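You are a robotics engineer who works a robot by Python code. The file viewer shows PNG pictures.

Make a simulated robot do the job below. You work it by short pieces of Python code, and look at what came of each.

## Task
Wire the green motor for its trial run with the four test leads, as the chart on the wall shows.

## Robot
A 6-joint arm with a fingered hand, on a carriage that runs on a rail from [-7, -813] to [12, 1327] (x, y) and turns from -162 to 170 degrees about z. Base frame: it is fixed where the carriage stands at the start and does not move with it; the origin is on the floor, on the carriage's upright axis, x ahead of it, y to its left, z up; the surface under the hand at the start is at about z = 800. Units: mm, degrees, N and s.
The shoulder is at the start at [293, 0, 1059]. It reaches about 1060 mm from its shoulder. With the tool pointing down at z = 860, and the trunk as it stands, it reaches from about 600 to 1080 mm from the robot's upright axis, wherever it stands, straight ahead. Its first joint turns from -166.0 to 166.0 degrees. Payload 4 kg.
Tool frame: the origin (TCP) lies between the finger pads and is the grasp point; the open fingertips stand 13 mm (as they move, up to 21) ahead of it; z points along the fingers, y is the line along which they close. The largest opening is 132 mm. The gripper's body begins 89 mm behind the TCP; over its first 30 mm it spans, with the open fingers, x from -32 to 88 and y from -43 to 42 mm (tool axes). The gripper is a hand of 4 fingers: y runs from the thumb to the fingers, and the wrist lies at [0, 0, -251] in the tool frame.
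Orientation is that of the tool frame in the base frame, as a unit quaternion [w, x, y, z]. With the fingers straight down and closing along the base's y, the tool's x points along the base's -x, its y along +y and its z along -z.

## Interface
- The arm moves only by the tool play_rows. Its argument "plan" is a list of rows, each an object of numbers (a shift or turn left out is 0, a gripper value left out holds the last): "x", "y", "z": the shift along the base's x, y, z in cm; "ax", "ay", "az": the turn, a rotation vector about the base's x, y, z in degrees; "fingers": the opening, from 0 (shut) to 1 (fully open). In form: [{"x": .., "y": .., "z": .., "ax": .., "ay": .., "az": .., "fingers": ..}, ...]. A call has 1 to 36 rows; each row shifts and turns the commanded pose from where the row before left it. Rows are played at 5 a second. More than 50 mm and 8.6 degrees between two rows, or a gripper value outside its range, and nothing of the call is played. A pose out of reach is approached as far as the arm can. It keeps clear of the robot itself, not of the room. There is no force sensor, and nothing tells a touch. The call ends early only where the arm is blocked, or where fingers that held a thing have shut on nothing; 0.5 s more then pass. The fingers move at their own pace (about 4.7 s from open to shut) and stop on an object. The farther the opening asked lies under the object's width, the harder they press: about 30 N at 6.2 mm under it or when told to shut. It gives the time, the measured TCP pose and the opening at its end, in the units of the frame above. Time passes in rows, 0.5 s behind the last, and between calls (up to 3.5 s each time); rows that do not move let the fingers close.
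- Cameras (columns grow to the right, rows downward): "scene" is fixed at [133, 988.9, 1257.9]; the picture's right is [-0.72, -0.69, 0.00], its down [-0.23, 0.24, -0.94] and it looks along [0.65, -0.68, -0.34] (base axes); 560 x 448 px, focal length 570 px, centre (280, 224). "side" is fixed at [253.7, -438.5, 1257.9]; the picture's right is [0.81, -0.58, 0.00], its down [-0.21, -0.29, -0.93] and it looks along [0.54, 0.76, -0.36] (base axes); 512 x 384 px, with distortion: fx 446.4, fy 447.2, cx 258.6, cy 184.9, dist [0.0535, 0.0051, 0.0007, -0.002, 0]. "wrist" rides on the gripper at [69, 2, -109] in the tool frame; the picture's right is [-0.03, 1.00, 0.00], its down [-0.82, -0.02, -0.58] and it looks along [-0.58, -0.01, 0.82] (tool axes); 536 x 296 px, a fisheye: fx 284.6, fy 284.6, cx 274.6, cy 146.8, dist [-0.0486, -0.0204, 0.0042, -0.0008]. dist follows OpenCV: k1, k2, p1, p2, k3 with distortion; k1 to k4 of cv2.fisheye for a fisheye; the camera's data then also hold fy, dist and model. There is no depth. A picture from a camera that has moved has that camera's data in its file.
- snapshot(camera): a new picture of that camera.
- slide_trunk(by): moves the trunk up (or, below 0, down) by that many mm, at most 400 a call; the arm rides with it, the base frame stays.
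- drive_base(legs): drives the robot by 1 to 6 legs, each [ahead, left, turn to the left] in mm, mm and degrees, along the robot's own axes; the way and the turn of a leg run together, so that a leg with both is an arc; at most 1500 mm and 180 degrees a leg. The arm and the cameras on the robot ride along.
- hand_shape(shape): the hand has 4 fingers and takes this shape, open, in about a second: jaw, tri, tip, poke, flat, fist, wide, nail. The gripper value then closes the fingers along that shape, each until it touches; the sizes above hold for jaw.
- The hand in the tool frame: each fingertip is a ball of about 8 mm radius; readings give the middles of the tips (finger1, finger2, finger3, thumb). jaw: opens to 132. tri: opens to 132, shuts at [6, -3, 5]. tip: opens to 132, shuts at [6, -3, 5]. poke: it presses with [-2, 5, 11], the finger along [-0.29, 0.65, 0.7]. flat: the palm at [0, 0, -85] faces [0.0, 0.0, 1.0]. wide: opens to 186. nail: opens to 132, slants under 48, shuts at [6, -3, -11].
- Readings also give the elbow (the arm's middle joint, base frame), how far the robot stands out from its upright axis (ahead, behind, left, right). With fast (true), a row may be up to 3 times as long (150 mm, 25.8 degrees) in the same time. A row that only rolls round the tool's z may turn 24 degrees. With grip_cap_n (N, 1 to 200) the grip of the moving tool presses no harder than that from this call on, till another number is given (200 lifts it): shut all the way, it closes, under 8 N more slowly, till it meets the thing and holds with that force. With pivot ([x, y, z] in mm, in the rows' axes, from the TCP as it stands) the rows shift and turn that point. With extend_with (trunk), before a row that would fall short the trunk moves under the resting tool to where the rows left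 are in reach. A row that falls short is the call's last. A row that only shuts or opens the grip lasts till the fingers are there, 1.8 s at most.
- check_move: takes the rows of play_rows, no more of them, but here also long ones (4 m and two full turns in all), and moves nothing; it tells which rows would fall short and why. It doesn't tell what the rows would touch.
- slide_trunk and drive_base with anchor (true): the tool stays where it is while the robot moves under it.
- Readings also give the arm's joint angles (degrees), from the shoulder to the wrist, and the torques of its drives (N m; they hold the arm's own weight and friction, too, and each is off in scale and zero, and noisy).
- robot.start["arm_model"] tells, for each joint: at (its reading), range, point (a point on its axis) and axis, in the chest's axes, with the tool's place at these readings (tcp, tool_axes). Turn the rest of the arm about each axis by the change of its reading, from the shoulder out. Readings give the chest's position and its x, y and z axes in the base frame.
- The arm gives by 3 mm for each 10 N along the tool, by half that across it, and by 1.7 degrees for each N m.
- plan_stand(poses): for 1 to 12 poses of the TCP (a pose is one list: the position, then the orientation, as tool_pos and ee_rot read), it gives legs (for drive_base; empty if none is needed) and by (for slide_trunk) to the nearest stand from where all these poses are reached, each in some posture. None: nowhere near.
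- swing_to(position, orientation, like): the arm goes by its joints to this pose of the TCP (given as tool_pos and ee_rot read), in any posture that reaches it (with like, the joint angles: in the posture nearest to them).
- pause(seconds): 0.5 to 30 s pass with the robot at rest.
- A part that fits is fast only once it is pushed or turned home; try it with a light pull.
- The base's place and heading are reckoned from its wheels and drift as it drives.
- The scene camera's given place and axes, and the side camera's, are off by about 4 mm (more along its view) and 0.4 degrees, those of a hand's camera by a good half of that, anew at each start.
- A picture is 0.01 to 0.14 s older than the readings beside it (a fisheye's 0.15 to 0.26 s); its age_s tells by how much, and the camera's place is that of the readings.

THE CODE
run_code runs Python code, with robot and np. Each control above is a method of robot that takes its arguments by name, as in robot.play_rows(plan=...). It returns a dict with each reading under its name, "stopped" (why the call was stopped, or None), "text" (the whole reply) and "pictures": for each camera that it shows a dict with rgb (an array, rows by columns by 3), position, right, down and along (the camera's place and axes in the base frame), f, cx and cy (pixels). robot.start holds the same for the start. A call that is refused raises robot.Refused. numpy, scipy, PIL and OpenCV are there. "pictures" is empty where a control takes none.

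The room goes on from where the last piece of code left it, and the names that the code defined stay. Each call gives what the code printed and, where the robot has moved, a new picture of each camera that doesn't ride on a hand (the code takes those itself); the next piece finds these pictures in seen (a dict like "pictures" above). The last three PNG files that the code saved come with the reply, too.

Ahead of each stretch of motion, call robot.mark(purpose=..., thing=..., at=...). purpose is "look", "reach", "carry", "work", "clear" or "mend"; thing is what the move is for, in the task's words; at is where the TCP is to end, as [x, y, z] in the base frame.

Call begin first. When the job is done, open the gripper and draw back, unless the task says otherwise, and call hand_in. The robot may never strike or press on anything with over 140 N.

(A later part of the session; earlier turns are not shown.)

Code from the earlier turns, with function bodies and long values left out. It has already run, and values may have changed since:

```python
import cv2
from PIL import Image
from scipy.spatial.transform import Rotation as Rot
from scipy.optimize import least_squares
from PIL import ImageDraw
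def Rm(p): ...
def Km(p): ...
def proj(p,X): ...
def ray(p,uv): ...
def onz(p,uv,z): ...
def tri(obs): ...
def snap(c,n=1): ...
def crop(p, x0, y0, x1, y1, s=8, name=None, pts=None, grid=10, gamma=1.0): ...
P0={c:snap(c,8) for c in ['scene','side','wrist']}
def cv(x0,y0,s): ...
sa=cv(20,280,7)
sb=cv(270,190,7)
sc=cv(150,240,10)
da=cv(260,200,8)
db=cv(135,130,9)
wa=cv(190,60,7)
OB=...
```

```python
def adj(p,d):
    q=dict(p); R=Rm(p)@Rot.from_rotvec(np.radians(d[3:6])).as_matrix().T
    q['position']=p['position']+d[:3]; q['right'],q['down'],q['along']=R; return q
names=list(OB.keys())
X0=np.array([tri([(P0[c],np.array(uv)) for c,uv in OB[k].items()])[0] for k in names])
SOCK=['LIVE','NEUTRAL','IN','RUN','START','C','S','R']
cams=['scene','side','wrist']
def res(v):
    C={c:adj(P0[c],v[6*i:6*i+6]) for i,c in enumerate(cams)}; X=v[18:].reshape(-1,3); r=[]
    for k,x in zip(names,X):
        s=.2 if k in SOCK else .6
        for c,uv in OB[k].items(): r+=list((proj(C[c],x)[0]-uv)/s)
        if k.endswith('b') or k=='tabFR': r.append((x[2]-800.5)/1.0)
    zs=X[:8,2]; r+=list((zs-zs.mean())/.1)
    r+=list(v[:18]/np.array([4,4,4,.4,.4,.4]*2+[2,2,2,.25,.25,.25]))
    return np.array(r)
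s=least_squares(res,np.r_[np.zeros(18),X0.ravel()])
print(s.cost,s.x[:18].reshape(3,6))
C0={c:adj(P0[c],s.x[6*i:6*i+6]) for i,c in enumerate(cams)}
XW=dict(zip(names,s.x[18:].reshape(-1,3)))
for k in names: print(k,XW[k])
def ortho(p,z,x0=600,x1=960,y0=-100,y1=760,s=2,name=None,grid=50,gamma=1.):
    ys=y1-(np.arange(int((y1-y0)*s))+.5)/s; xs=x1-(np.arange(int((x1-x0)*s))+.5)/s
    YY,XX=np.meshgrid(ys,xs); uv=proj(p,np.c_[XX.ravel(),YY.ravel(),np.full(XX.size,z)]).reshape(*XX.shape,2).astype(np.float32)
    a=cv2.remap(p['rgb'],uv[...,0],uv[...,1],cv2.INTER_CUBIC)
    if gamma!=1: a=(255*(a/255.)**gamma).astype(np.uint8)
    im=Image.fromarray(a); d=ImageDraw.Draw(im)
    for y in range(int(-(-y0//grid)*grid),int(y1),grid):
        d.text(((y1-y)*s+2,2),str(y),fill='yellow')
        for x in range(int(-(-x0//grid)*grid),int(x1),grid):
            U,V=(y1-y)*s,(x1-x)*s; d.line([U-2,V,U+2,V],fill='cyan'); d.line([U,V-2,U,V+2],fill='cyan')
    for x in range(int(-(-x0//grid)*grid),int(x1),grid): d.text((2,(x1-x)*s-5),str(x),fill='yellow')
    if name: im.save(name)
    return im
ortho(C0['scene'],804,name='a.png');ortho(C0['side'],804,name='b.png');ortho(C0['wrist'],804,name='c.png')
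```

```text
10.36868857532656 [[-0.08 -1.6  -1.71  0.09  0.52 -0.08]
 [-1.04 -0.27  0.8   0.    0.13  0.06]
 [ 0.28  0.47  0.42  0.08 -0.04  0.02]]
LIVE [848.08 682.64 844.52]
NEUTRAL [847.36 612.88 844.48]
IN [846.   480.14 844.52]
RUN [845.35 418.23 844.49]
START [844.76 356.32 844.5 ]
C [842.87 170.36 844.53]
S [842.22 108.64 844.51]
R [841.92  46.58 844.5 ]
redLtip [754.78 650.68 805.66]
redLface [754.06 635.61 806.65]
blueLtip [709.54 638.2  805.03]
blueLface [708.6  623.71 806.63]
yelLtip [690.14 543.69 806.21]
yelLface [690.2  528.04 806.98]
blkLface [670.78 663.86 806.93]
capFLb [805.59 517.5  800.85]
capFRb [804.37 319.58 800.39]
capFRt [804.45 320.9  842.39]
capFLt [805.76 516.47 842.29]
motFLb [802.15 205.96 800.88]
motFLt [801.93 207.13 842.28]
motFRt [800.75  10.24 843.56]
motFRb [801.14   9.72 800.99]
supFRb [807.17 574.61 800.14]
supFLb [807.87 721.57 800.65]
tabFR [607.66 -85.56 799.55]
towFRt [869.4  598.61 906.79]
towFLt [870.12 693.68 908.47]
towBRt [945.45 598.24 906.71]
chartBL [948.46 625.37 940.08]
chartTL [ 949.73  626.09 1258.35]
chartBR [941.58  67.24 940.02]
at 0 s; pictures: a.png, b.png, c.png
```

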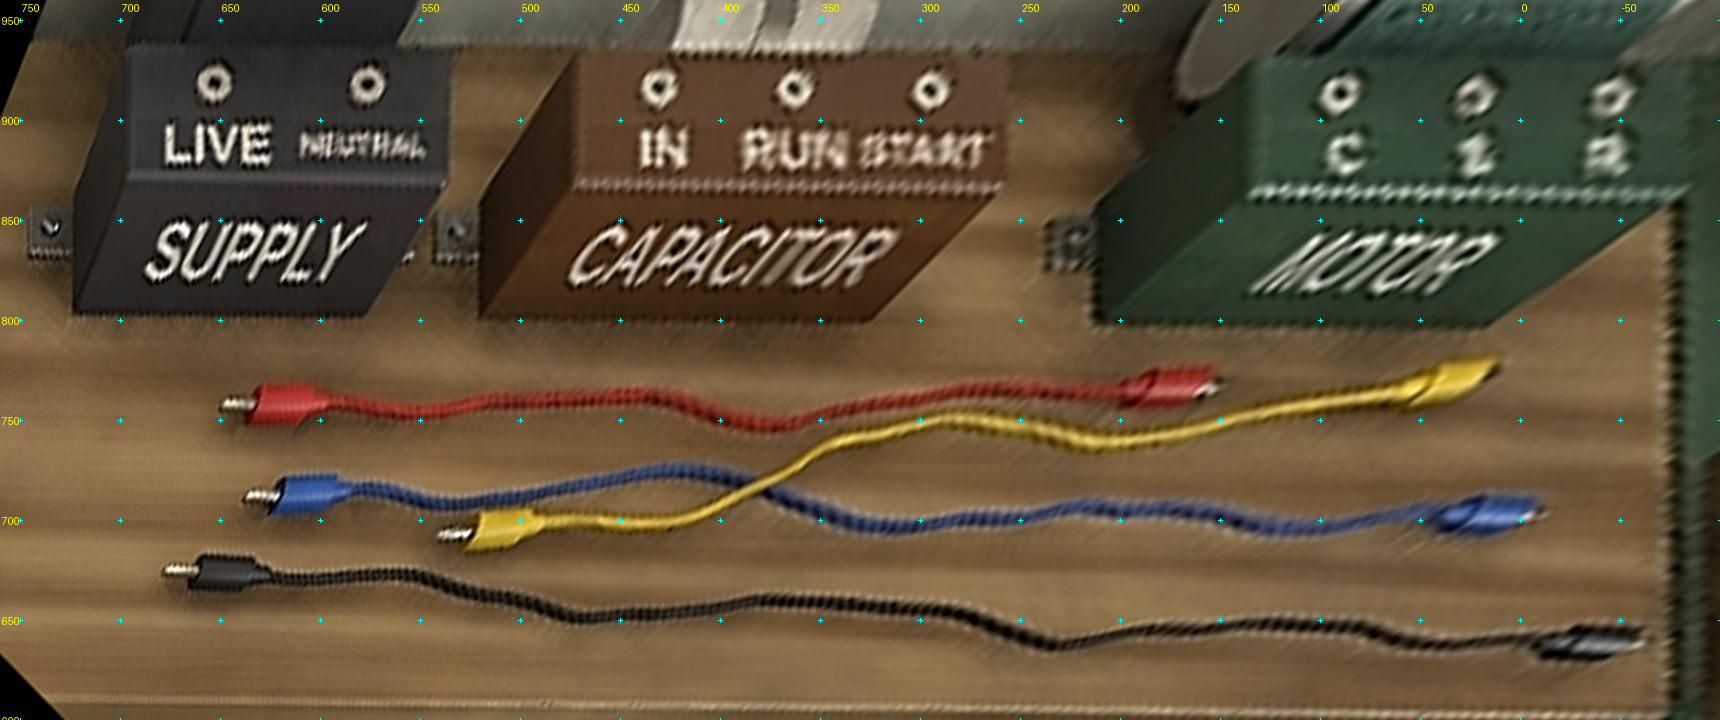

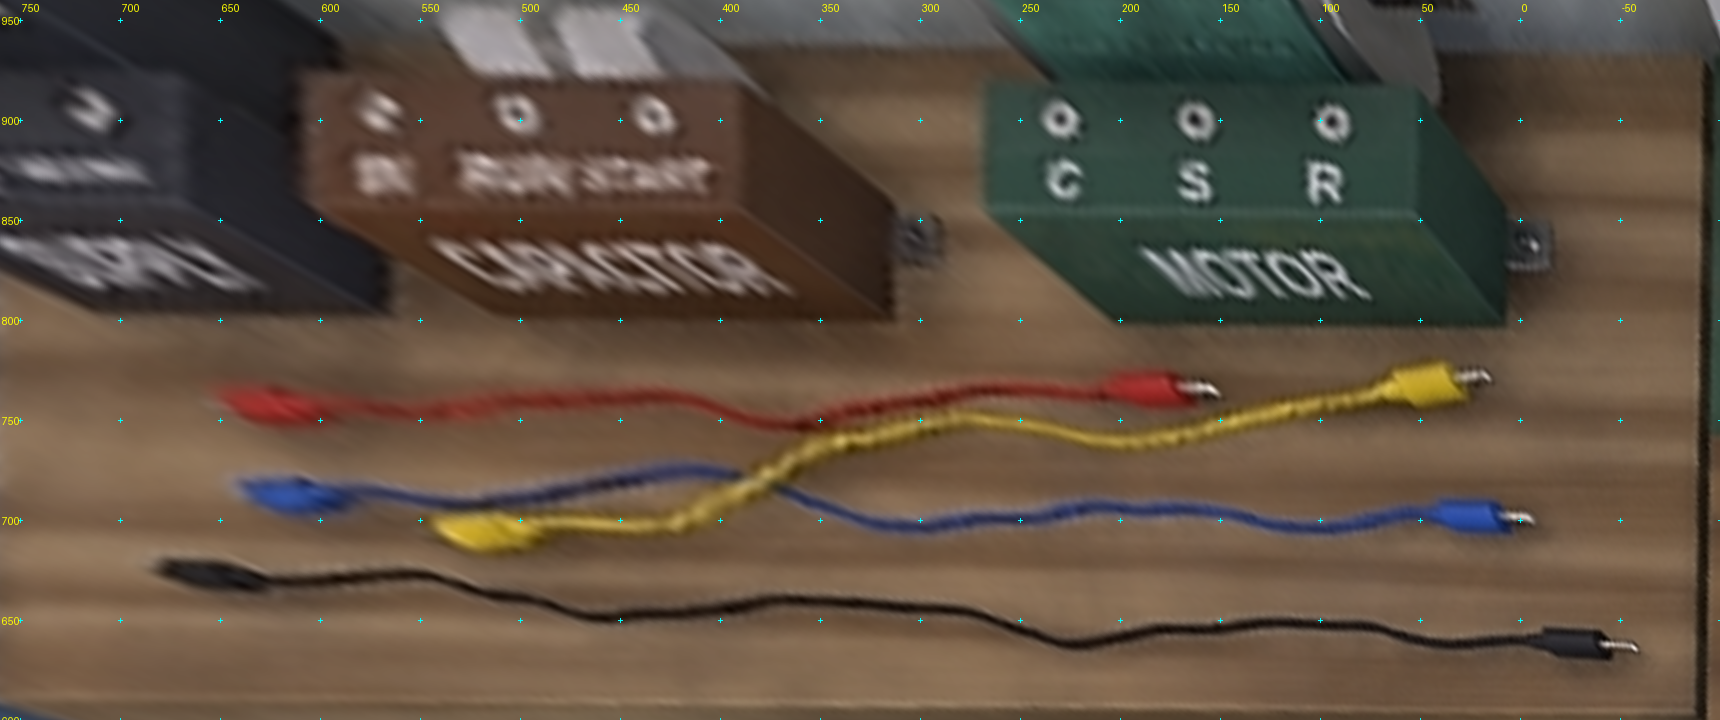

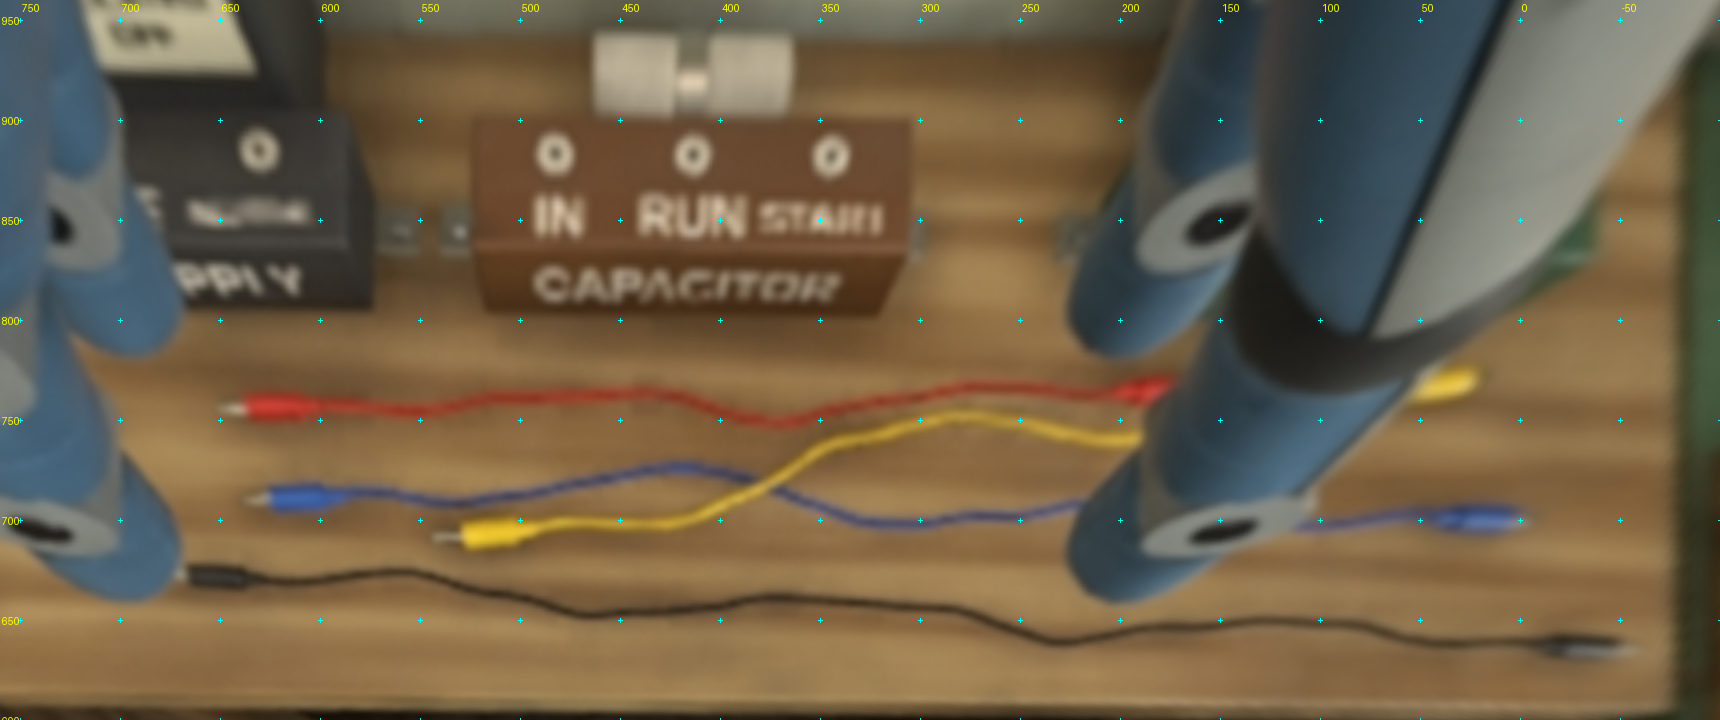

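```python
AM=robot.start['arm_model']; CH=np.array([293.7,-0.1,1057.9])
JI=[0,1,3,4,5,6]; Q0=np.array(AM['at'])[JI]; QR=np.array(AM['range'])[JI]
PT=np.array(AM['point'])[JI]; AX=np.array(AM['axis'])[JI]; AX/=np.linalg.norm(AX,axis=1)[:,None]
def fk(q,ch=None):
    ch=CH if ch is None else ch
    R=np.eye(3);t=np.zeros(3)
    for i in range(6):
        Ri=Rot.from_rotvec(AX[i]*np.radians(q[i]-Q0[i])).as_matrix(); t=t+R@(PT[i]-Ri@PT[i]); R=R@Ri
    return ch+R@np.array(AM['tcp'])+t, R@np.diag([-1.,1,-1])
def ik(p,R,q0,ch=None):
    def f(q):
        a,b=fk(q,ch); return np.r_[a-p,300*Rot.from_matrix(b@R.T).as_rotvec(),1e-3*(q-q0)]
    s=least_squares(f,q0); return s.x,np.linalg.norm(s.fun[:6])
def Rpick(a):   # a: pin heading (deg); pin lies along tool -x
    x=-np.array([np.cos(np.radians(a)),np.sin(np.radians(a)),0]); z=np.array([0,0,-1.]); return np.c_[x,np.cross(z,x),z]
def Rins(yaw):
    z=np.array([np.cos(np.radians(yaw)),np.sin(np.radians(yaw)),0]); x=np.array([0,0,1.]); return np.c_[x,np.cross(z,x),z]
def slerp(Ra,Rb,t): return Rot.from_rotvec(t*Rot.from_matrix(Rb@Ra.T).as_rotvec()).as_matrix()@Ra
PL={'redR':([762,200],-88),'redL':([753,604],88),'blueL':([707,592],87),'yelL':([691,496],91),'yelR':([763,62],-83),'blueR':([699,42],-90),'blkR':([637,-10],-92),'blkL':([669,632],87)}
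SEQ=[('redR','IN'),('redL','LIVE'),('blueL','RUN'),('yelL','START'),('yelR','S'),('blueR','R'),('blkR','C'),('blkL','NEUTRAL')]
def sim(ch,yaws):
    p,R=fk(Q0,ch);q=Q0.copy()
    for (pl,so),yaw in zip(SEQ,yaws):
        for nm,p2,R2 in [(pl,np.r_[PL[pl][0],850],Rpick(PL[pl][1])),(so,XW[so]+[-6,0,50],Rins(yaw))]:
            qs=[q]
            for t in np.linspace(0,1,17)[1:]:
                q,e=ik(p+(p2-p)*t,slerp(R,R2,t),q,ch);qs.append(q)
            qs=np.array(qs); p,R=p2,R2
            print(f'{nm:8s}',np.round(q),round(e,1),'step',np.round(np.abs(np.diff(qs,axis=0)).max()),'margin',np.round(np.minimum(qs-QR[:,0],QR[:,1]-qs).min(0)))
sim(CH,[0]*8)
```

```text
redR     [-23.  33. 113.  -0.  34.  21.] 0.0 step 4.0 margin [107.  85.  34. 164.  47. 139.]
IN       [ -58.   61.   98.  240.   79. -108.] 0.0 step 100.0 margin [106.  57.  19. -76.  36.  49.]
redL     [ -53.   63.   50.  360.   67. -125.] 0.0 step 8.0 margin [ 101.   55.   47. -196.   36.   45.]
LIVE     [ -66.   80.   49.  255.   72. -139.] 0.0 step 8.0 margin [  96.   34.   14. -196.   29.   27.]
blueL    [ -55.   57.   63.  360.   60. -122.] 0.0 step 8.0 margin [  96.   38.   31. -196.   35.   31.]
RUN      [ -55.   58.  108.  236.   82. -102.] 0.0 step 8.0 margin [ 102.   60.   39. -196.   33.   50.]
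yelL     [ -51.   46.   87.  360.   48. -130.] 0.0 step 8.0 margin [ 103.   60.   39. -196.   33.   42.]
START    [-51.  56. 117. 231.  85. -96.] 0.0 step 8.0 margin [ 105.   62.   30. -196.   30.   42.]
yelR     [ -8.  30. 119.  -0.  31.   1.] 0.0 step 38.0 margin [113.  62.   8. -67.  30.  56.]
S        [-20.  55. 140. 201. 104. -85.] 0.0 step 32.0 margin [144.  63.   1. -37.  11.  58.]
blueR    [ -6.  25. 131.  -0.  25.   6.] 0.0 step 35.0 margin [144.  63.  -2. -37.  11.  58.]
R        [ -9.  56. 142. 190. 108. -87.] 0.0 step 32.0 margin [155.  62.  -2. -26.   7.  58.]
blkR     [  2.  20. 141.  -0.  19.   0.] 0.0 step 31.0 margin [151.  62.  -5. -26.   7.  57.]
C        [-30.  55. 136. 211.  99. -85.] 0.0 step 35.0 margin [134.  63.  -6. -47.  16.  56.]
blkL     [ -59.   59.   59.  360.   62. -118.] 0.0 step 11.0 margin [ 104.   59.   11. -196.   16.   53.]
NEUTRAL  [ -64.   71.   70.  249.   74. -126.] 0.0 step 8.0 margin [  96.   47.   42. -196.   38.   41.]
at 0 s; pictures: none, as the robot has not moved
```

```python
sim(CH,[60,0,0,0,32,25,38,0])
print()
sim(CH+[0,350,0],[35,0,-15,-25,0,0,0,0])
# plug size
crop(P0['scene'],118,340,182,402,20,'a.png',grid=5)
crop(P0['side'],295,272,355,348,16,'b.png',grid=5)
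crop(P0['scene'],240,0,390,190,7,'c.png')
```

```text
redR     [-23.  33. 113.  -0.  34.  21.] 0.0 step 4.0 margin [107.  85.  34. 164.  47. 139.]
IN       [-32.  57. 111. 151.  79. -84.] 0.0 step 16.0 margin [132.  61.  28.  13.  36.  87.]
redL     [ -53.   63.   50.  360.   67. -125.] 0.0 step 20.0 margin [ 105.   55.   32. -196.   36.   44.]
LIVE     [ -66.   80.   49.  255.   72. -139.] 0.0 step 8.0 margin [  96.   34.   14. -196.   29.   27.]
blueL    [ -55.   57.   63.  360.   60. -122.] 0.0 step 8.0 margin [  96.   38.   31. -196.   35.   31.]
RUN      [ -55.   58.  108.  236.   82. -102.] 0.0 step 8.0 margin [ 102.   60.   39. -196.   33.   50.]
yelL     [ -51.   46.   87.  360.   48. -130.] 0.0 step 8.0 margin [ 103.   60.   39. -196.   33.   42.]
START    [-51.  56. 117. 231.  85. -96.] 0.0 step 8.0 margin [ 105.   62.   30. -196.   30.   42.]
yelR     [ -8.  30. 119.  -0.  31.   1.] 0.0 step 38.0 margin [113.  62.   8. -67.  30.  56.]
S        [  4.  55. 137. 143. 100. -97.] 0.0 step 17.0 margin [154.  63.   9.  21.  15.  71.]
blueR    [ -6.  25. 131.  -0.  25.   6.] 0.0 step 19.0 margin [153.  63.   7.  21.  15.  71.]
R        [ 11.  55. 139. 144. 101. -98.] 0.0 step 21.0 margin [148.  63.   5.  20.  14.  69.]
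blkR     [  2.  20. 141.  -0.  19.   0.] 0.0 step 21.0 margin [144.  63.   3.  20.  14.  68.]
C        [ -3.  54. 135. 144.  98. -96.] 0.0 step 19.0 margin [153.  64.   5.  20.  17.  72.]
blkL     [ -59.   59.   59.  360.   62. -118.] 0.0 step 17.0 margin [ 103.   59.    7. -196.   17.   53.]
NEUTRAL  [ -64.   71.   70.  249.   74. -126.] 0.0 step 8.0 margin [  96.   47.   42. -196.   38.   41.]

redR     [ 18.  32. 116.  -0.  32. -20.] 0.0 step 6.0 margin [107.  86.  20. 164.  47. 139.]
IN       [  2.  54. 136. 142.  98. -96.] 0.0 step 12.0 margin [143.  64.  11.  22.  17.  74.]
redL     [ -29.   35.  110.  360.   36. -149.] 0.0 step 24.0 margin [ 129.   64.    3. -196.   17.   23.]
LIVE     [-48.  55. 119. 228.  87. -94.] 0.0 step 11.0 margin [ 112.   63.   28. -196.   28.   23.]
blueL    [ -30.   31.  118.  360.   31. -147.] 0.0 step 12.0 margin [ 111.   63.   28. -196.   28.   25.]
RUN      [-24.  55. 137. 219.  99. -83.] 0.0 step 12.0 margin [ 125.   63.   10. -196.   16.   25.]
yelL     [ -20.   26.  128.  360.   26. -161.] 0.0 step 14.0 margin [ 130.   63.    9. -196.   16.   11.]
START    [-20.  55. 136. 225.  98. -82.] 0.0 step 14.0 margin [ 133.   63.   10. -196.   17.   11.]
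yelR     [ 32.  37. 105.   0.  38. -39.] 0.0 step 22.0 margin [130.  63.   0. -61.  17.  52.]
S        [ 40.  54. 130. 140.  93. -93.] 0.0 step 11.0 margin [116.  64.  17.  24.  22.  75.]
blueR    [ 37.  33. 113.   0.  34. -37.] 0.0 step 11.0 margin [114.  64.  17.  24.  22.  75.]
R        [ 46.  55. 124. 134.  89. -89.] 0.0 step 11.0 margin [111.  63.  23.  30.  26.  80.]
blkR     [ 46.  32. 115.   0.  33. -44.] 0.0 step 11.0 margin [107.  63.  23.  30.  26.  80.]
C        [ 32.  54. 136. 148.  98. -95.] 0.0 step 11.0 margin [112.  64.  11.  16.  17.  71.]
blkL     [ -37.   30.  120.  360.   30. -140.] 0.0 step 18.0 margin [ 127.   64.   -3. -196.   17.   32.]
NEUTRAL  [-42.  54. 127. 222.  91. -89.] 0.0 step 12.0 margin [ 113.   64.   20. -196.   24.   32.]
at 0 s; pictures: a.png, b.png, c.png
```

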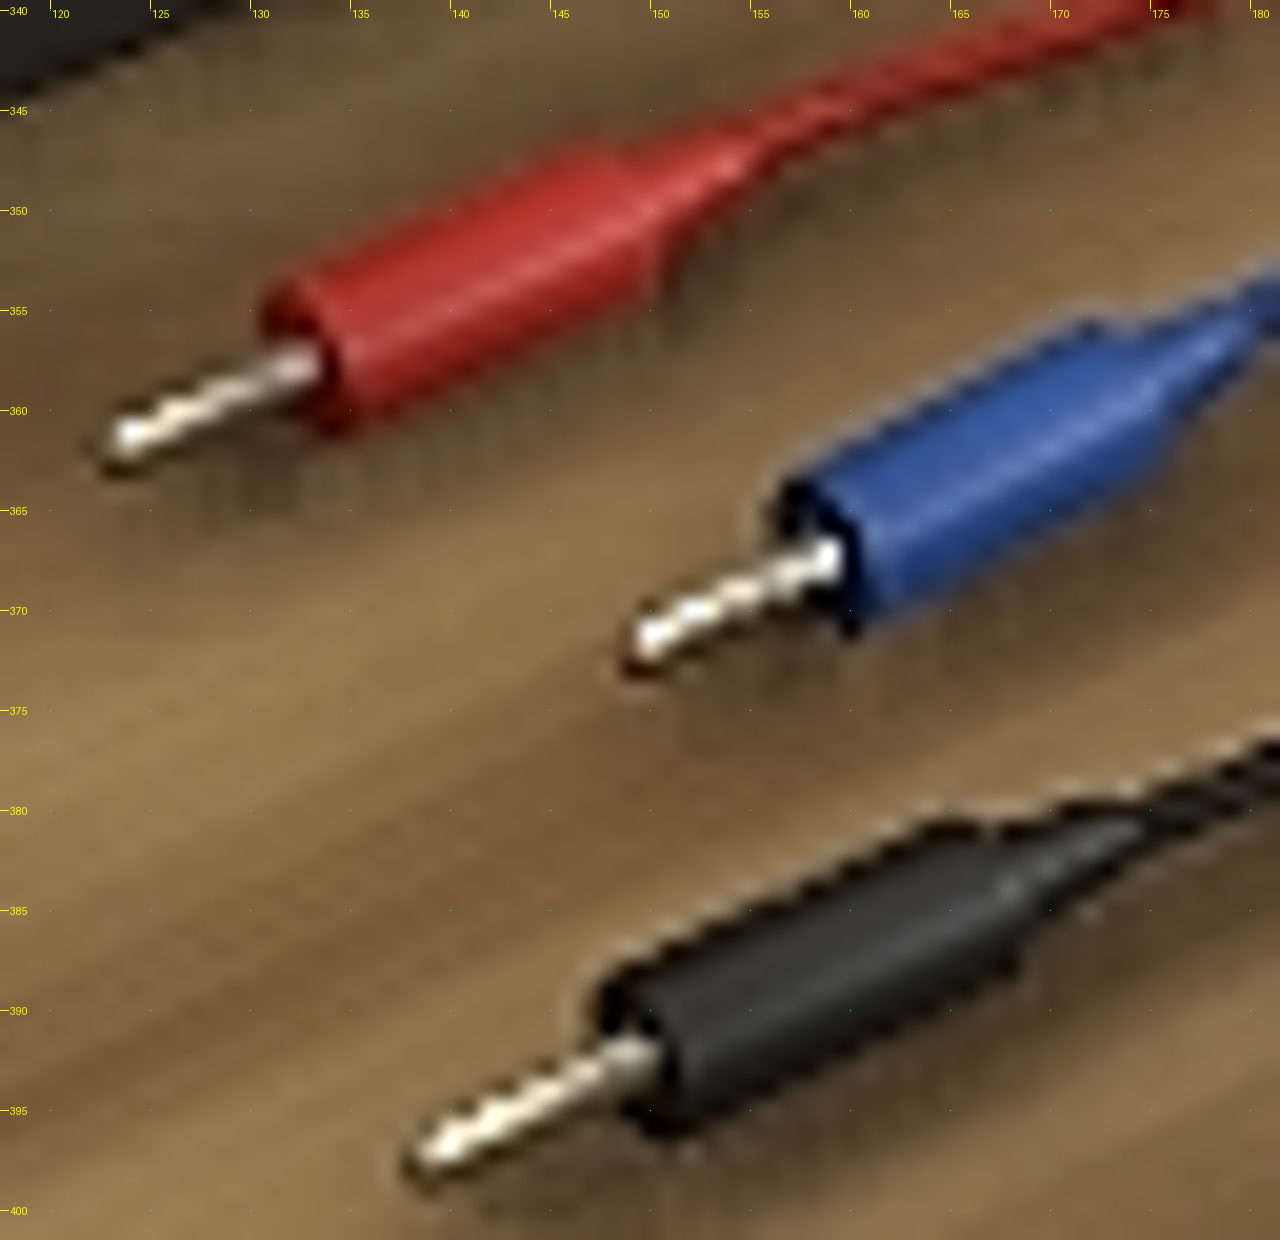

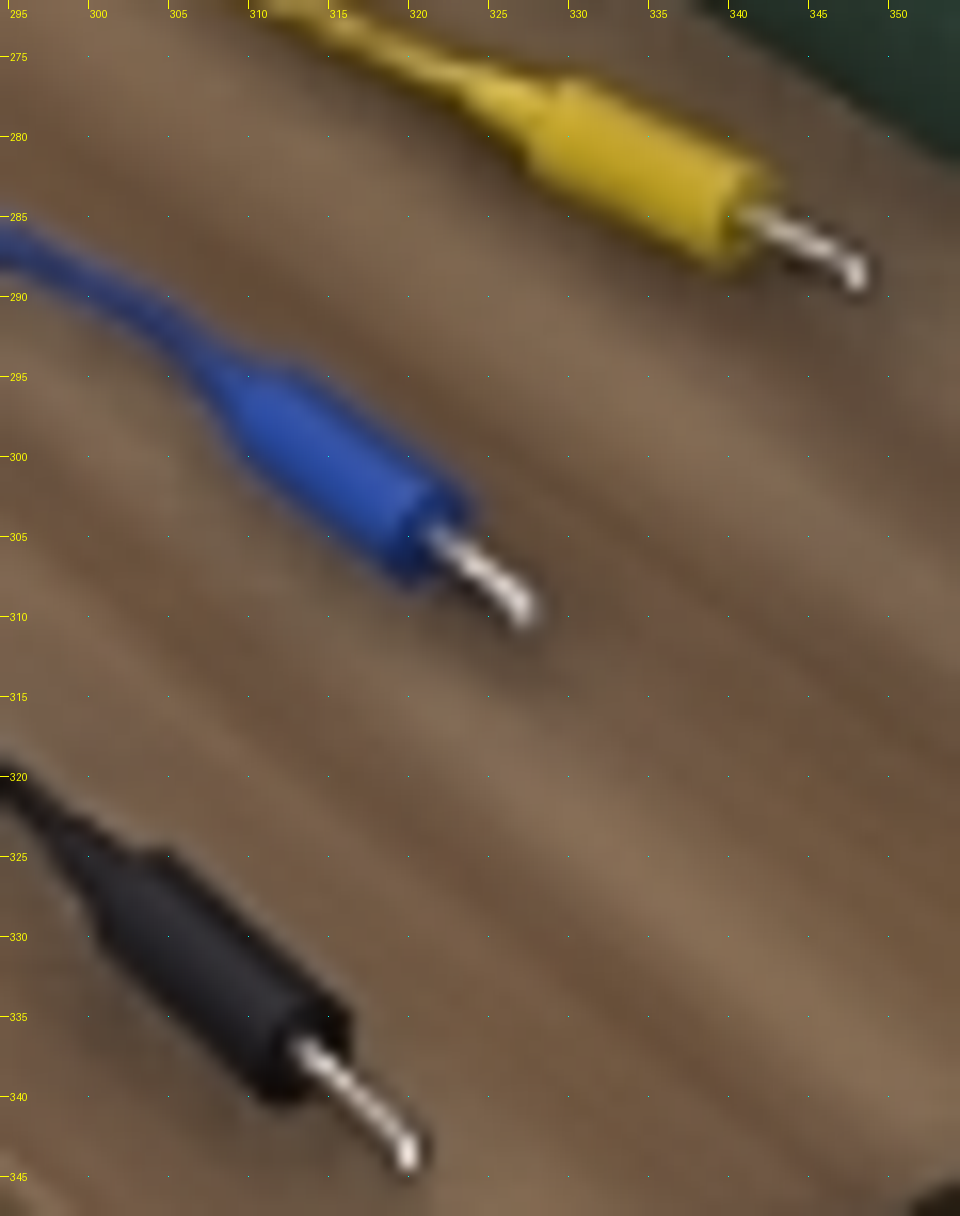

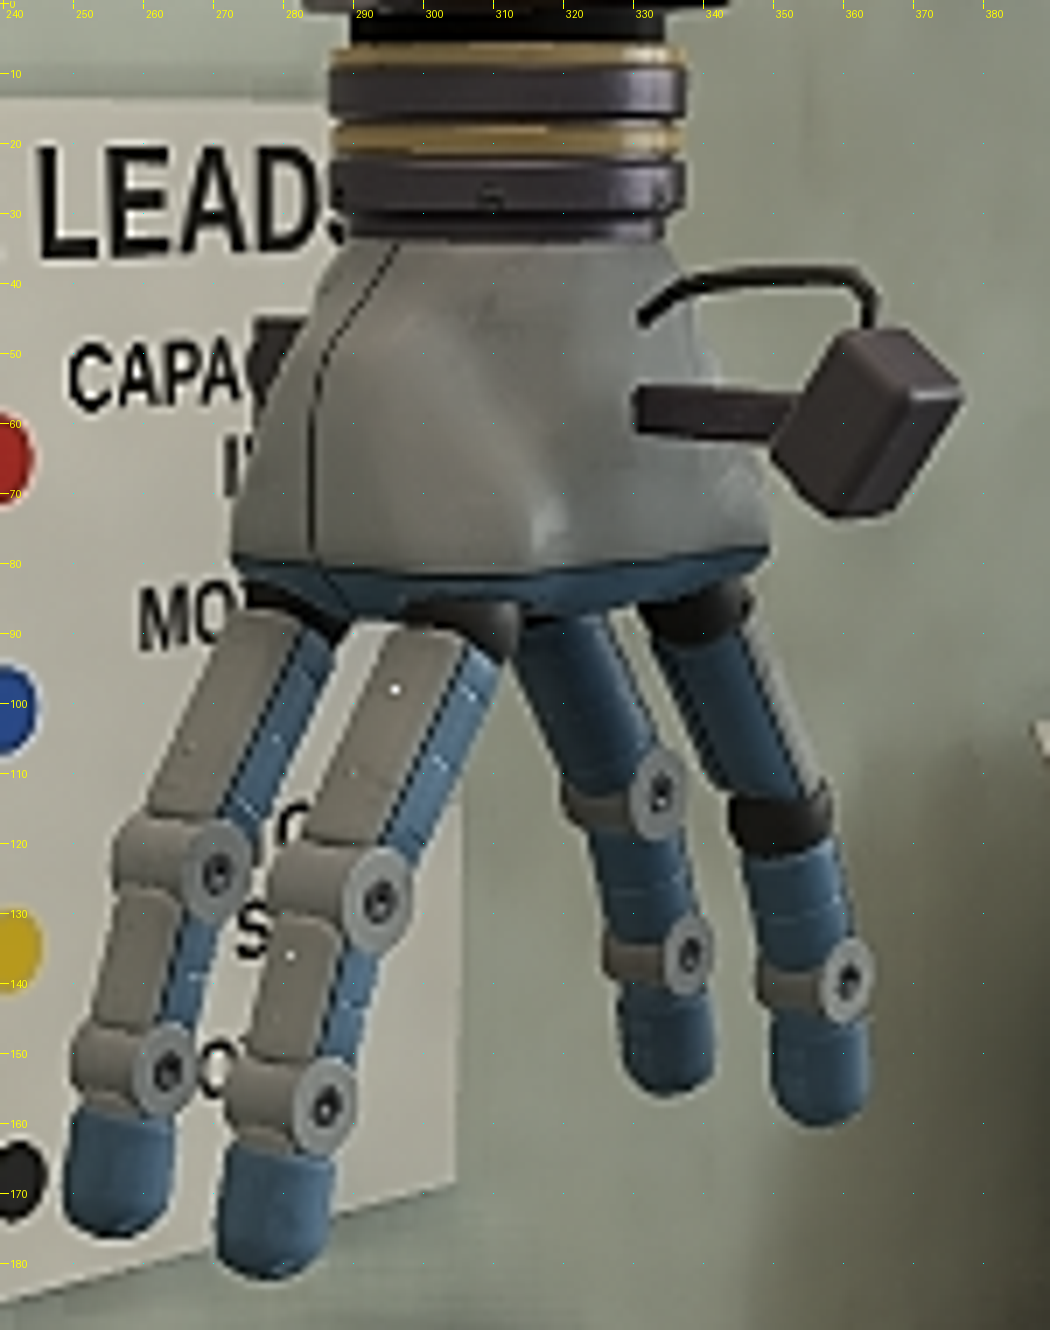

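```python
R0=np.diag([-1.,1,-1]); T0=np.array(robot.start['tool_pos'])
pts=[T0+R0@np.array([x,0,z]) for x in (-60,-50,-40,-30,0,30,69) for z in (-89,-109,-129,-150)]+[T0+R0@np.array(t) for t in robot.start['fingertips']]
crop(C0['side'],70,0,190,125,10,'a.png',pts=proj(C0['side'],pts))
crop(C0['scene'],240,0,390,190,7,'b.png',pts=proj(C0['scene'],pts))
crop(C0['wrist'],40,50,500,250,3,'c.png',pts=proj(C0['wrist'],pts[-4:]),grid=20)
```

```text
at 0 s; pictures: a.png, b.png, c.png
```

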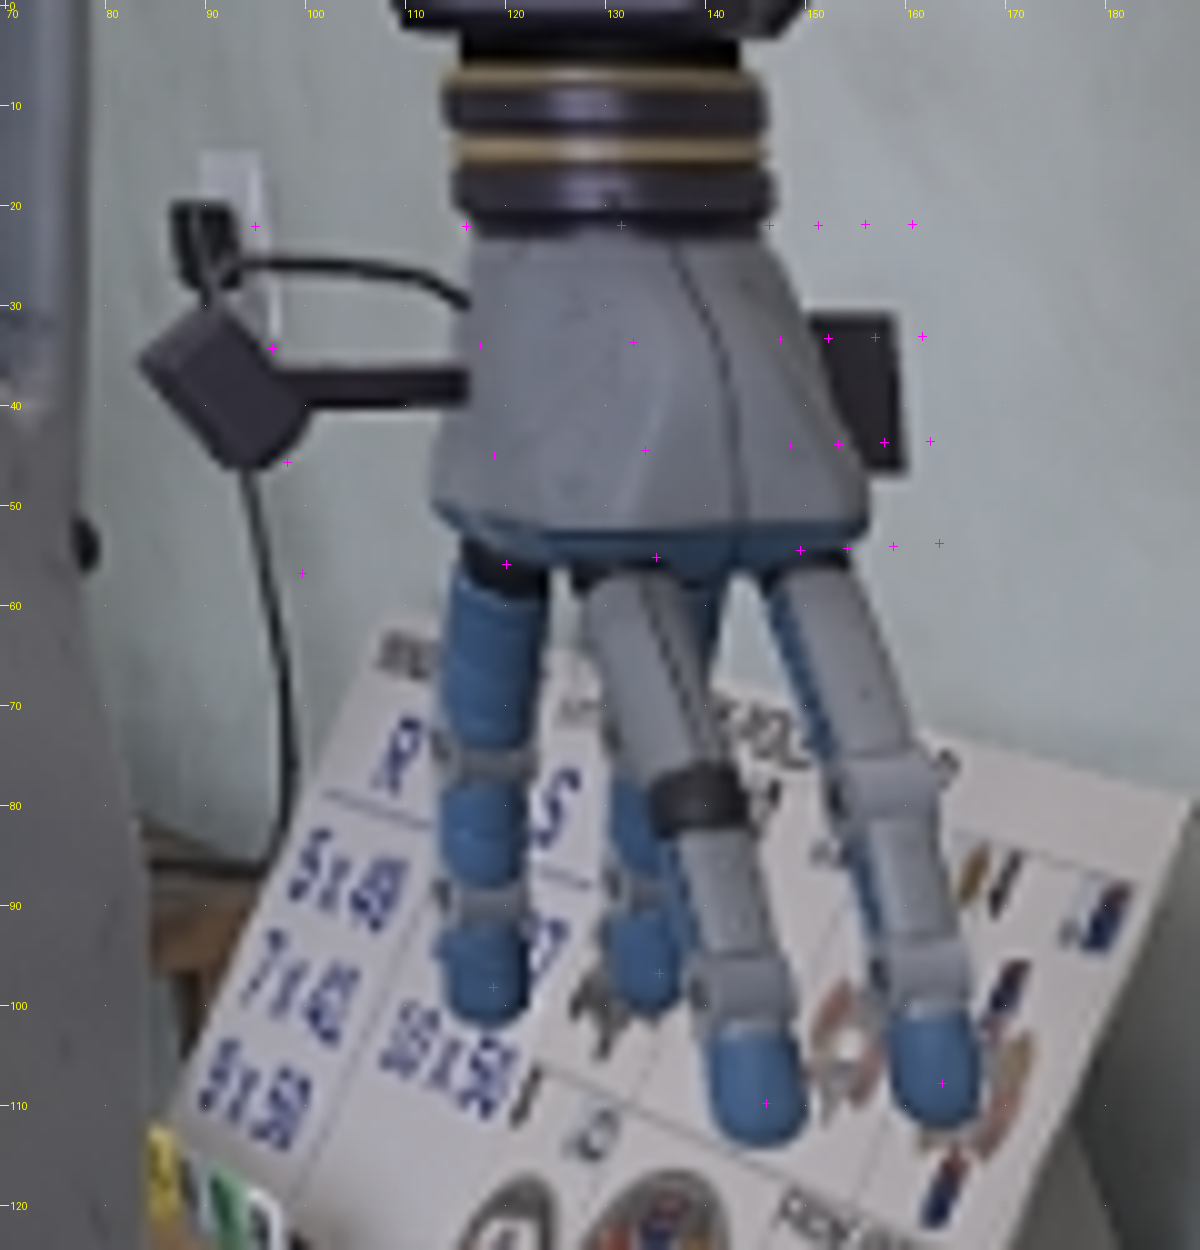

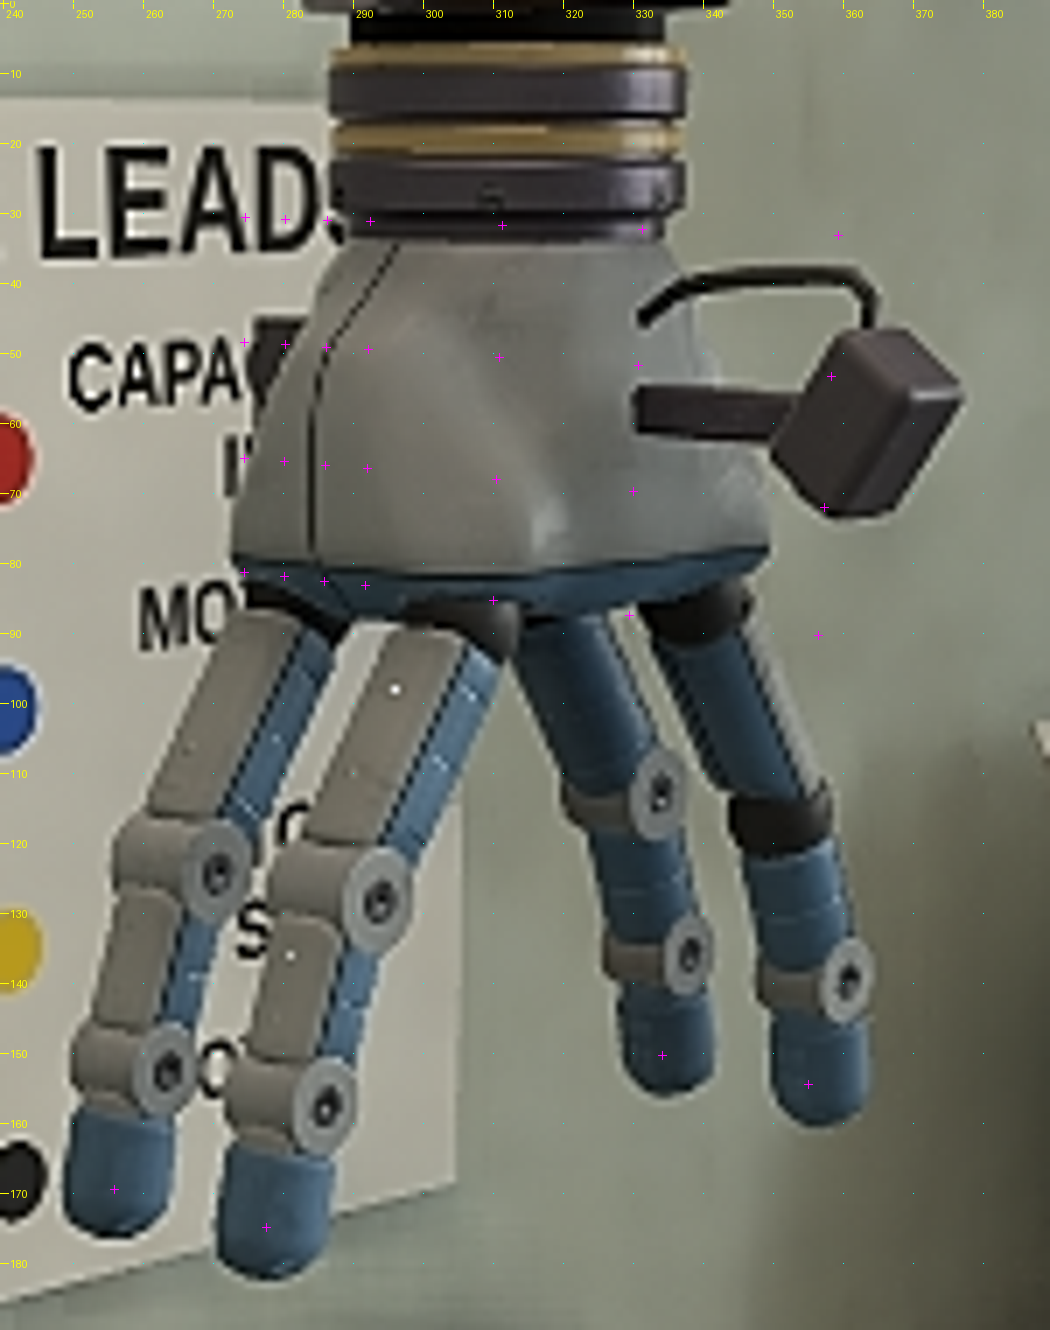

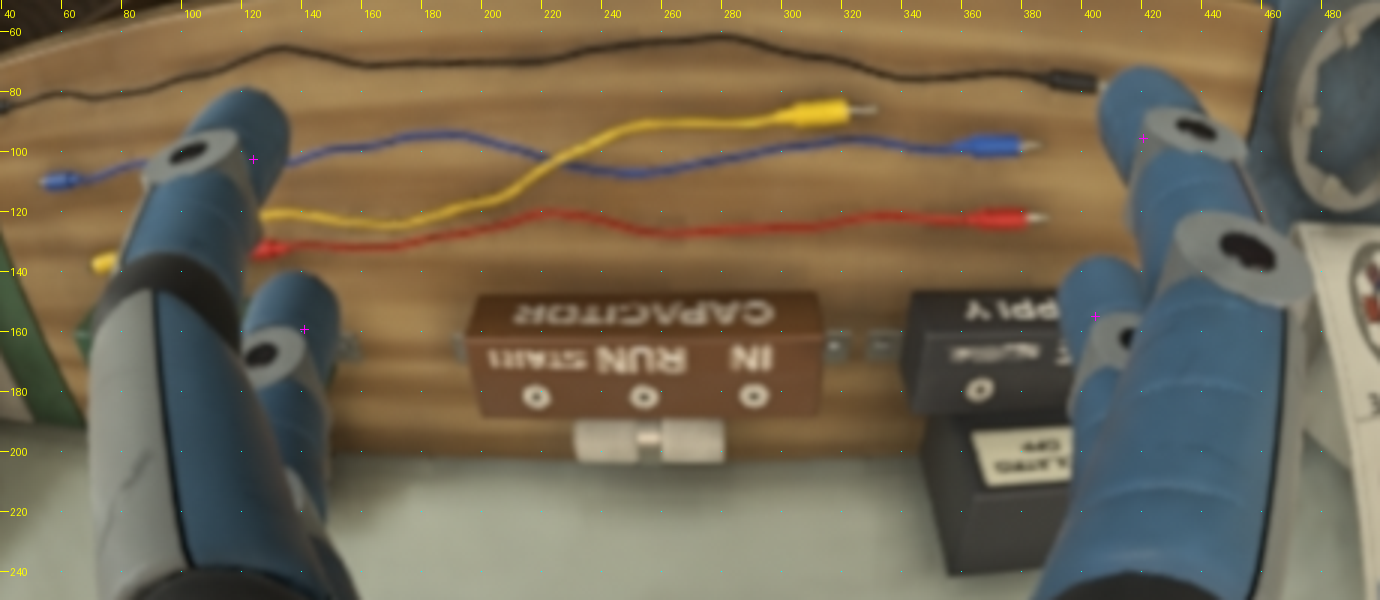

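```python
robot.mark(purpose='reach',thing='red test lead',at=[593,457,1089])
r=robot.drive_base(legs=[[0,250,0]],anchor=True)
print(r['text']); last=r
P1={c:snap(c,6) for c in cams}
print({k:v for k,v in P1['wrist'].items() if k!='rgb'})
crop(P1['wrist'],190,60,420,215,7,'c.png',pts=proj(P1['wrist'],[XW[k] for k in SOCK]))
```

```text
clock: 5.5
tool_pos: [594.1, 452.8, 1089.6]
ee_rot: [0.0, 0.001, 1.0, 0.0]
opening: 131.7
shape: jaw
fingertips: [[18.0, 73.9, 4.6], [-18.7, 73.3, 5.1], [-18.2, -74.4, 5.2], [17.7, -73.8, 5.0]]
joint angles: [-34.9, -3.8, 0.0, 122.2, 0.0, 61.6, -55.2]
joint torques: [-0.13, -9.64, -0.09, -8.68, -0.01, -0.06, -0.09]
elbow: [301.2, 253.3, 1484.9]
trunk travel left (down, up): [-374.0, 254.0]
robot x, y, heading: [4.6, 246.0, -0.0]
stands out: [650.0, 300.0, 1310.0, 1291.0]
chest position: [294.6, 247.9, 1058.9]
chest axes: [[1.0, -0.0024, 0.0], [0.0024, 1.0, 0.0], [0.0, 0.0, 1.0]]
{'position': array([ 522.3,  455.8, 1199. ]), 'right': array([0.03, 1.  , 0.  ]), 'down': array([ 0.82, -0.02,  0.58]), 'along': array([ 0.58, -0.02, -0.82]), 'f': 284.6, 'cx': 274.6, 'cy': 146.8, 'fy': 284.6, 'dist': array([-0.05, -0.02,  0.  , -0.  ]), 'model': 'fisheye', 'age_s': 0.243}
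at 6 s; pictures: scene, side, c.png
```

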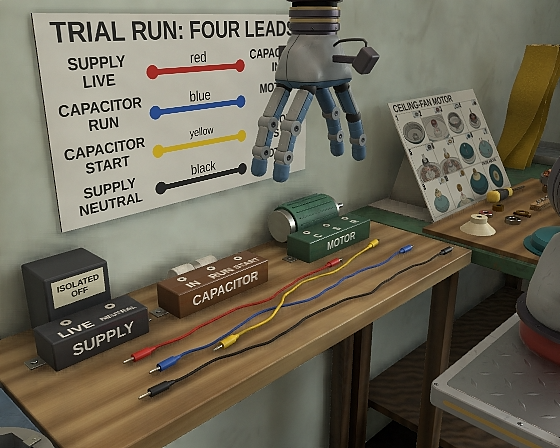

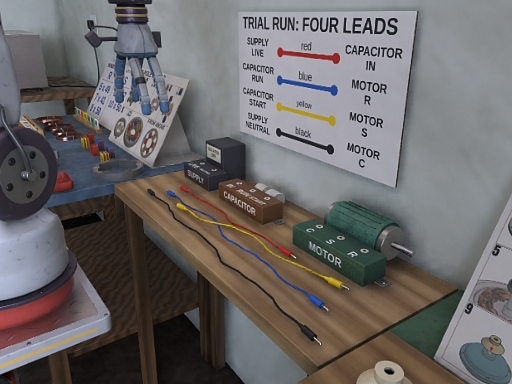

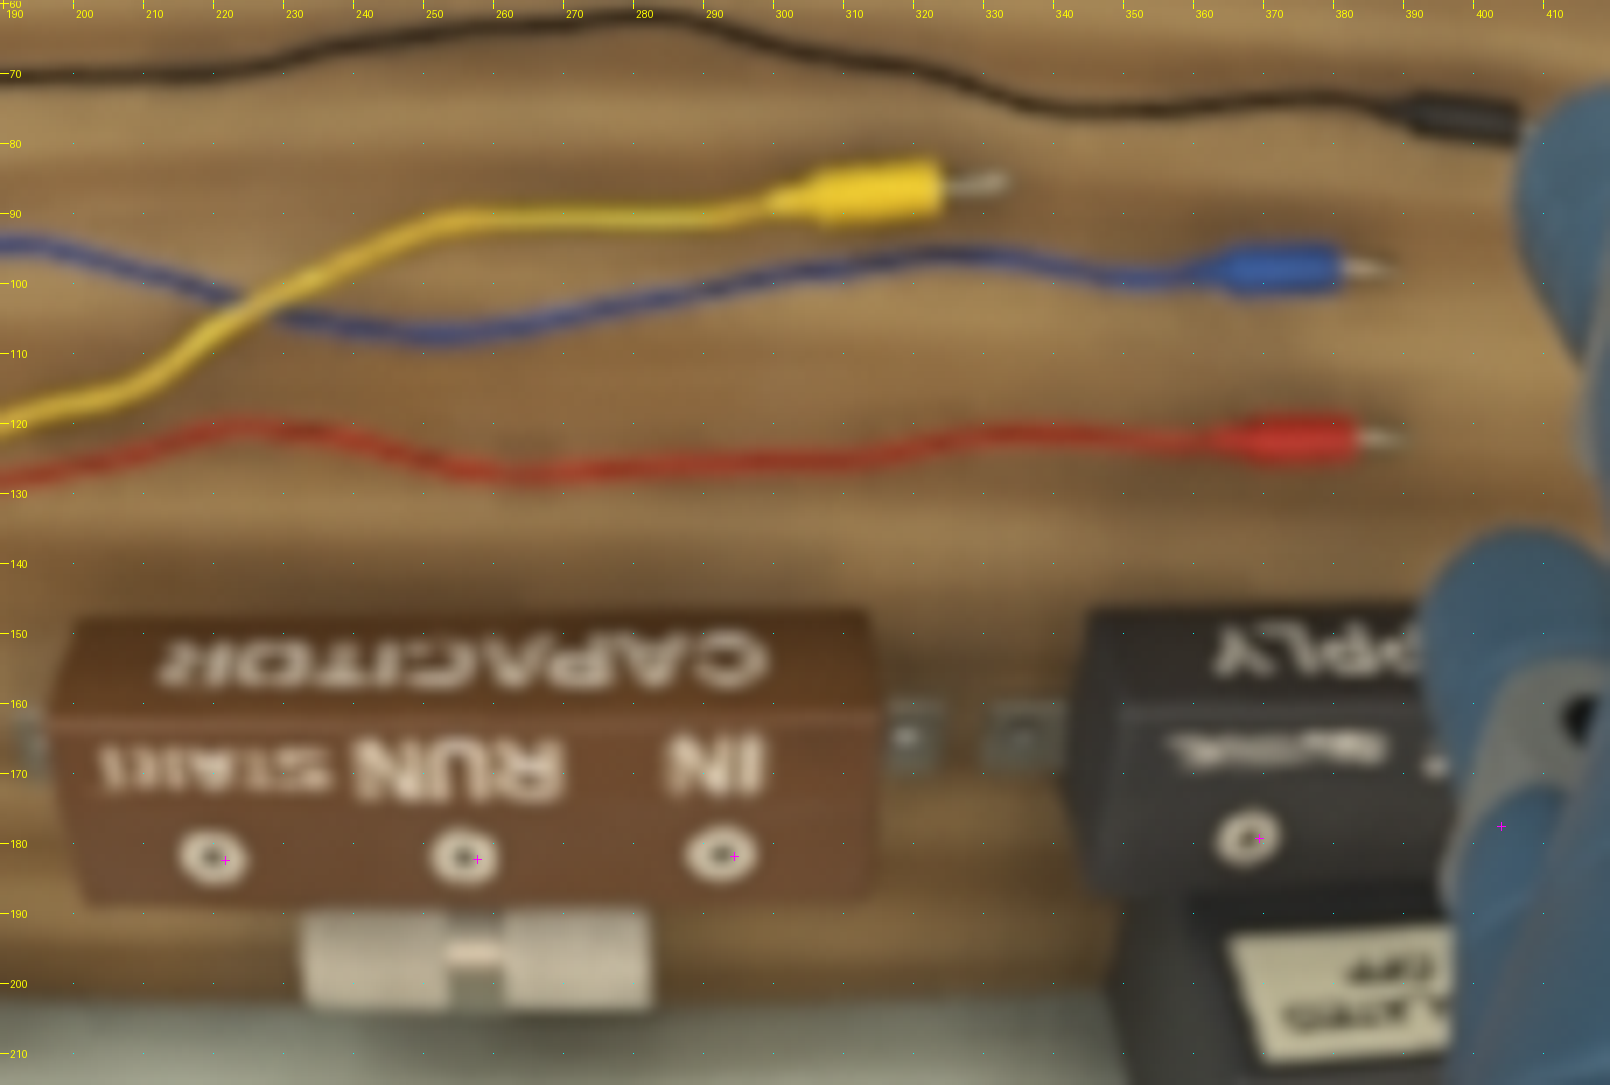

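```python
CH=np.array([294.6,247.5,1058.3])
def q2R(q): return Rot.from_quat([q[1],q[2],q[3],q[0]]).as_matrix()
cmdp=np.array(last['tool_pos'],float); cmdR=q2R(last['ee_rot'])
LOG=[]
def rows_from(poses,fing=None):
    rows=[];p,R=cmdp,cmdR
    for i,(p2,R2) in enumerate(poses):
        d=(np.array(p2)-p)/10; w=np.degrees(Rot.from_matrix(R2@R.T).as_rotvec())
        row=dict(x=d[0],y=d[1],z=d[2],ax=w[0],ay=w[1],az=w[2]); row={k:round(float(v),4) for k,v in row.items()}
        f=fing.get(i) if isinstance(fing,dict) else (fing if i==0 else None)
        if f is not None: row['fingers']=float(f)
        rows.append(row); p,R=np.array(p2),R2
    return rows
def dry(poses,show=False):
    q=np.array(last['joint angles'])[JI]; qs=[q]
    for p,R in poses: q,e=ik(p,R,q); qs.append(q)
    qs=np.array(qs); rows=rows_from(poses)
    print('rows',len(rows),'maxstep mm',round(max(10*np.linalg.norm([r['x'],r['y'],r['z']]) for r in rows),1),'deg',round(max(np.linalg.norm([r['ax'],r['ay'],r['az']]) for r in rows),1),'jstep',np.abs(np.diff(qs,axis=0)).max(0).round(),'margin',np.minimum(qs-QR[:,0],QR[:,1]-qs).min(0).round(),'end',q.round())
    if show:
        for (p,R),q in zip(poses,qs[1:]): print(np.round(p),np.round(R[:,2],2),np.round(-R[:,0],2),q.round())
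    return rows
def play(poses,fing=None,**kw):
    global cmdp,cmdR,last
    r=robot.play_rows(plan=rows_from(poses,fing),**kw); last=r
    cmdp,cmdR=np.array(poses[-1][0],float),poses[-1][1]
    LOG.append(dict(cmdp=cmdp,cmdR=cmdR,**{k:v for k,v in r.items() if k!='pictures'}))
    print('t',r['clock'],'stopped',r['stopped'],'cmd',cmdp,'meas-cmd',np.array(r['tool_pos'])-cmdp,'rot',np.degrees(Rot.from_matrix(q2R(r['ee_rot'])@cmdR.T).as_rotvec()),'open',r['opening'])
    print('  tips',np.array(r['fingertips']).tolist(),'\n  q',r['joint angles'],'tau',r['joint torques'])
    if r['stopped']: print(r['text'])
    return r
def ease(n,a=.25):
    t=(np.arange(n)+.5)/n; v=np.minimum(1,np.minimum(t,1-t)/a); v=np.sin(v*np.pi/2); return np.cumsum(v)/v.sum()
def bez(pts,t):
    pts=[np.array(p,float) for p in pts]
    while len(pts)>1: pts=[a+(b-a)*t for a,b in zip(pts[:-1],pts[1:])]
    return pts[0]
def line(p2,R2=None,n=4,p1=None,R1=None):
    p1=cmdp if p1 is None else p1; R1=cmdR if R1 is None else R1; R2=R1 if R2 is None else R2
    return [(p1+(np.array(p2)-p1)*t,slerp(R1,R2,t)) for t in ease(n)]
print(onz(C0['side'],da(245,433),806.3),onz(C0['side'],da(291,468),806.3),onz(C0['side'],da(172,392),806.3),onz(C0['scene'],sb(421,518),806.3))
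tgt=np.array([763,203,865.]); Rt=Rpick(-89)
poses=[(bez([cmdp,tgt+[0,0,90],tgt],t),slerp(cmdR,Rt,t)) for t in ease(19)]
rows=dry(poses)
print(robot.check_move(plan=rows)['text'])
robot.mark(purpose='reach',thing='red test lead, right plug',at=[763,203,816])
r=play(poses,22/132)
print(r['pictures'].keys())
P2={c:snap(c,6) for c in cams}
crop(P2['wrist'],0,0,536,296,3,'c.png',grid=20)
```

```text
[764.18 167.97 806.3 ] [762.51 148.05 806.3 ] [762.23 195.15 806.3 ] [763.34 190.68 806.3 ]
rows 19 maxstep mm 35.6 deg 5.7 jstep [5. 3. 1. 0. 3. 5.] margin [129.  80.  22. 164.  53. 116.] end [  5.  28. 119.  -0.  32.  -6.]
every row is in reach
fingertips at the last pose, as now bent (base frame): [[835.0, 223.0, 860.0], [836.0, 187.0, 860.0], [688.0, 184.0, 860.0], [687.0, 220.0, 860.0]]
t 9.8 stopped None cmd [763. 203. 865.] meas-cmd [-1.4  1.6  0.9] rot [-0.08  0.08 -0.03] open 22.1
  tips [[17.9, 18.9, 4.7], [-17.7, 18.5, 4.7], [-18.1, -18.9, 4.3], [18.6, -18.9, 4.6]] 
  q [5.1, 28.1, 0.0, 119.8, -0.2, 32.2, -6.1] tau [-0.56, -20.49, -0.7, -5.92, 0.11, 0.07, -0.09]
dict_keys([])
at 10 s; pictures: scene, side, c.png
```

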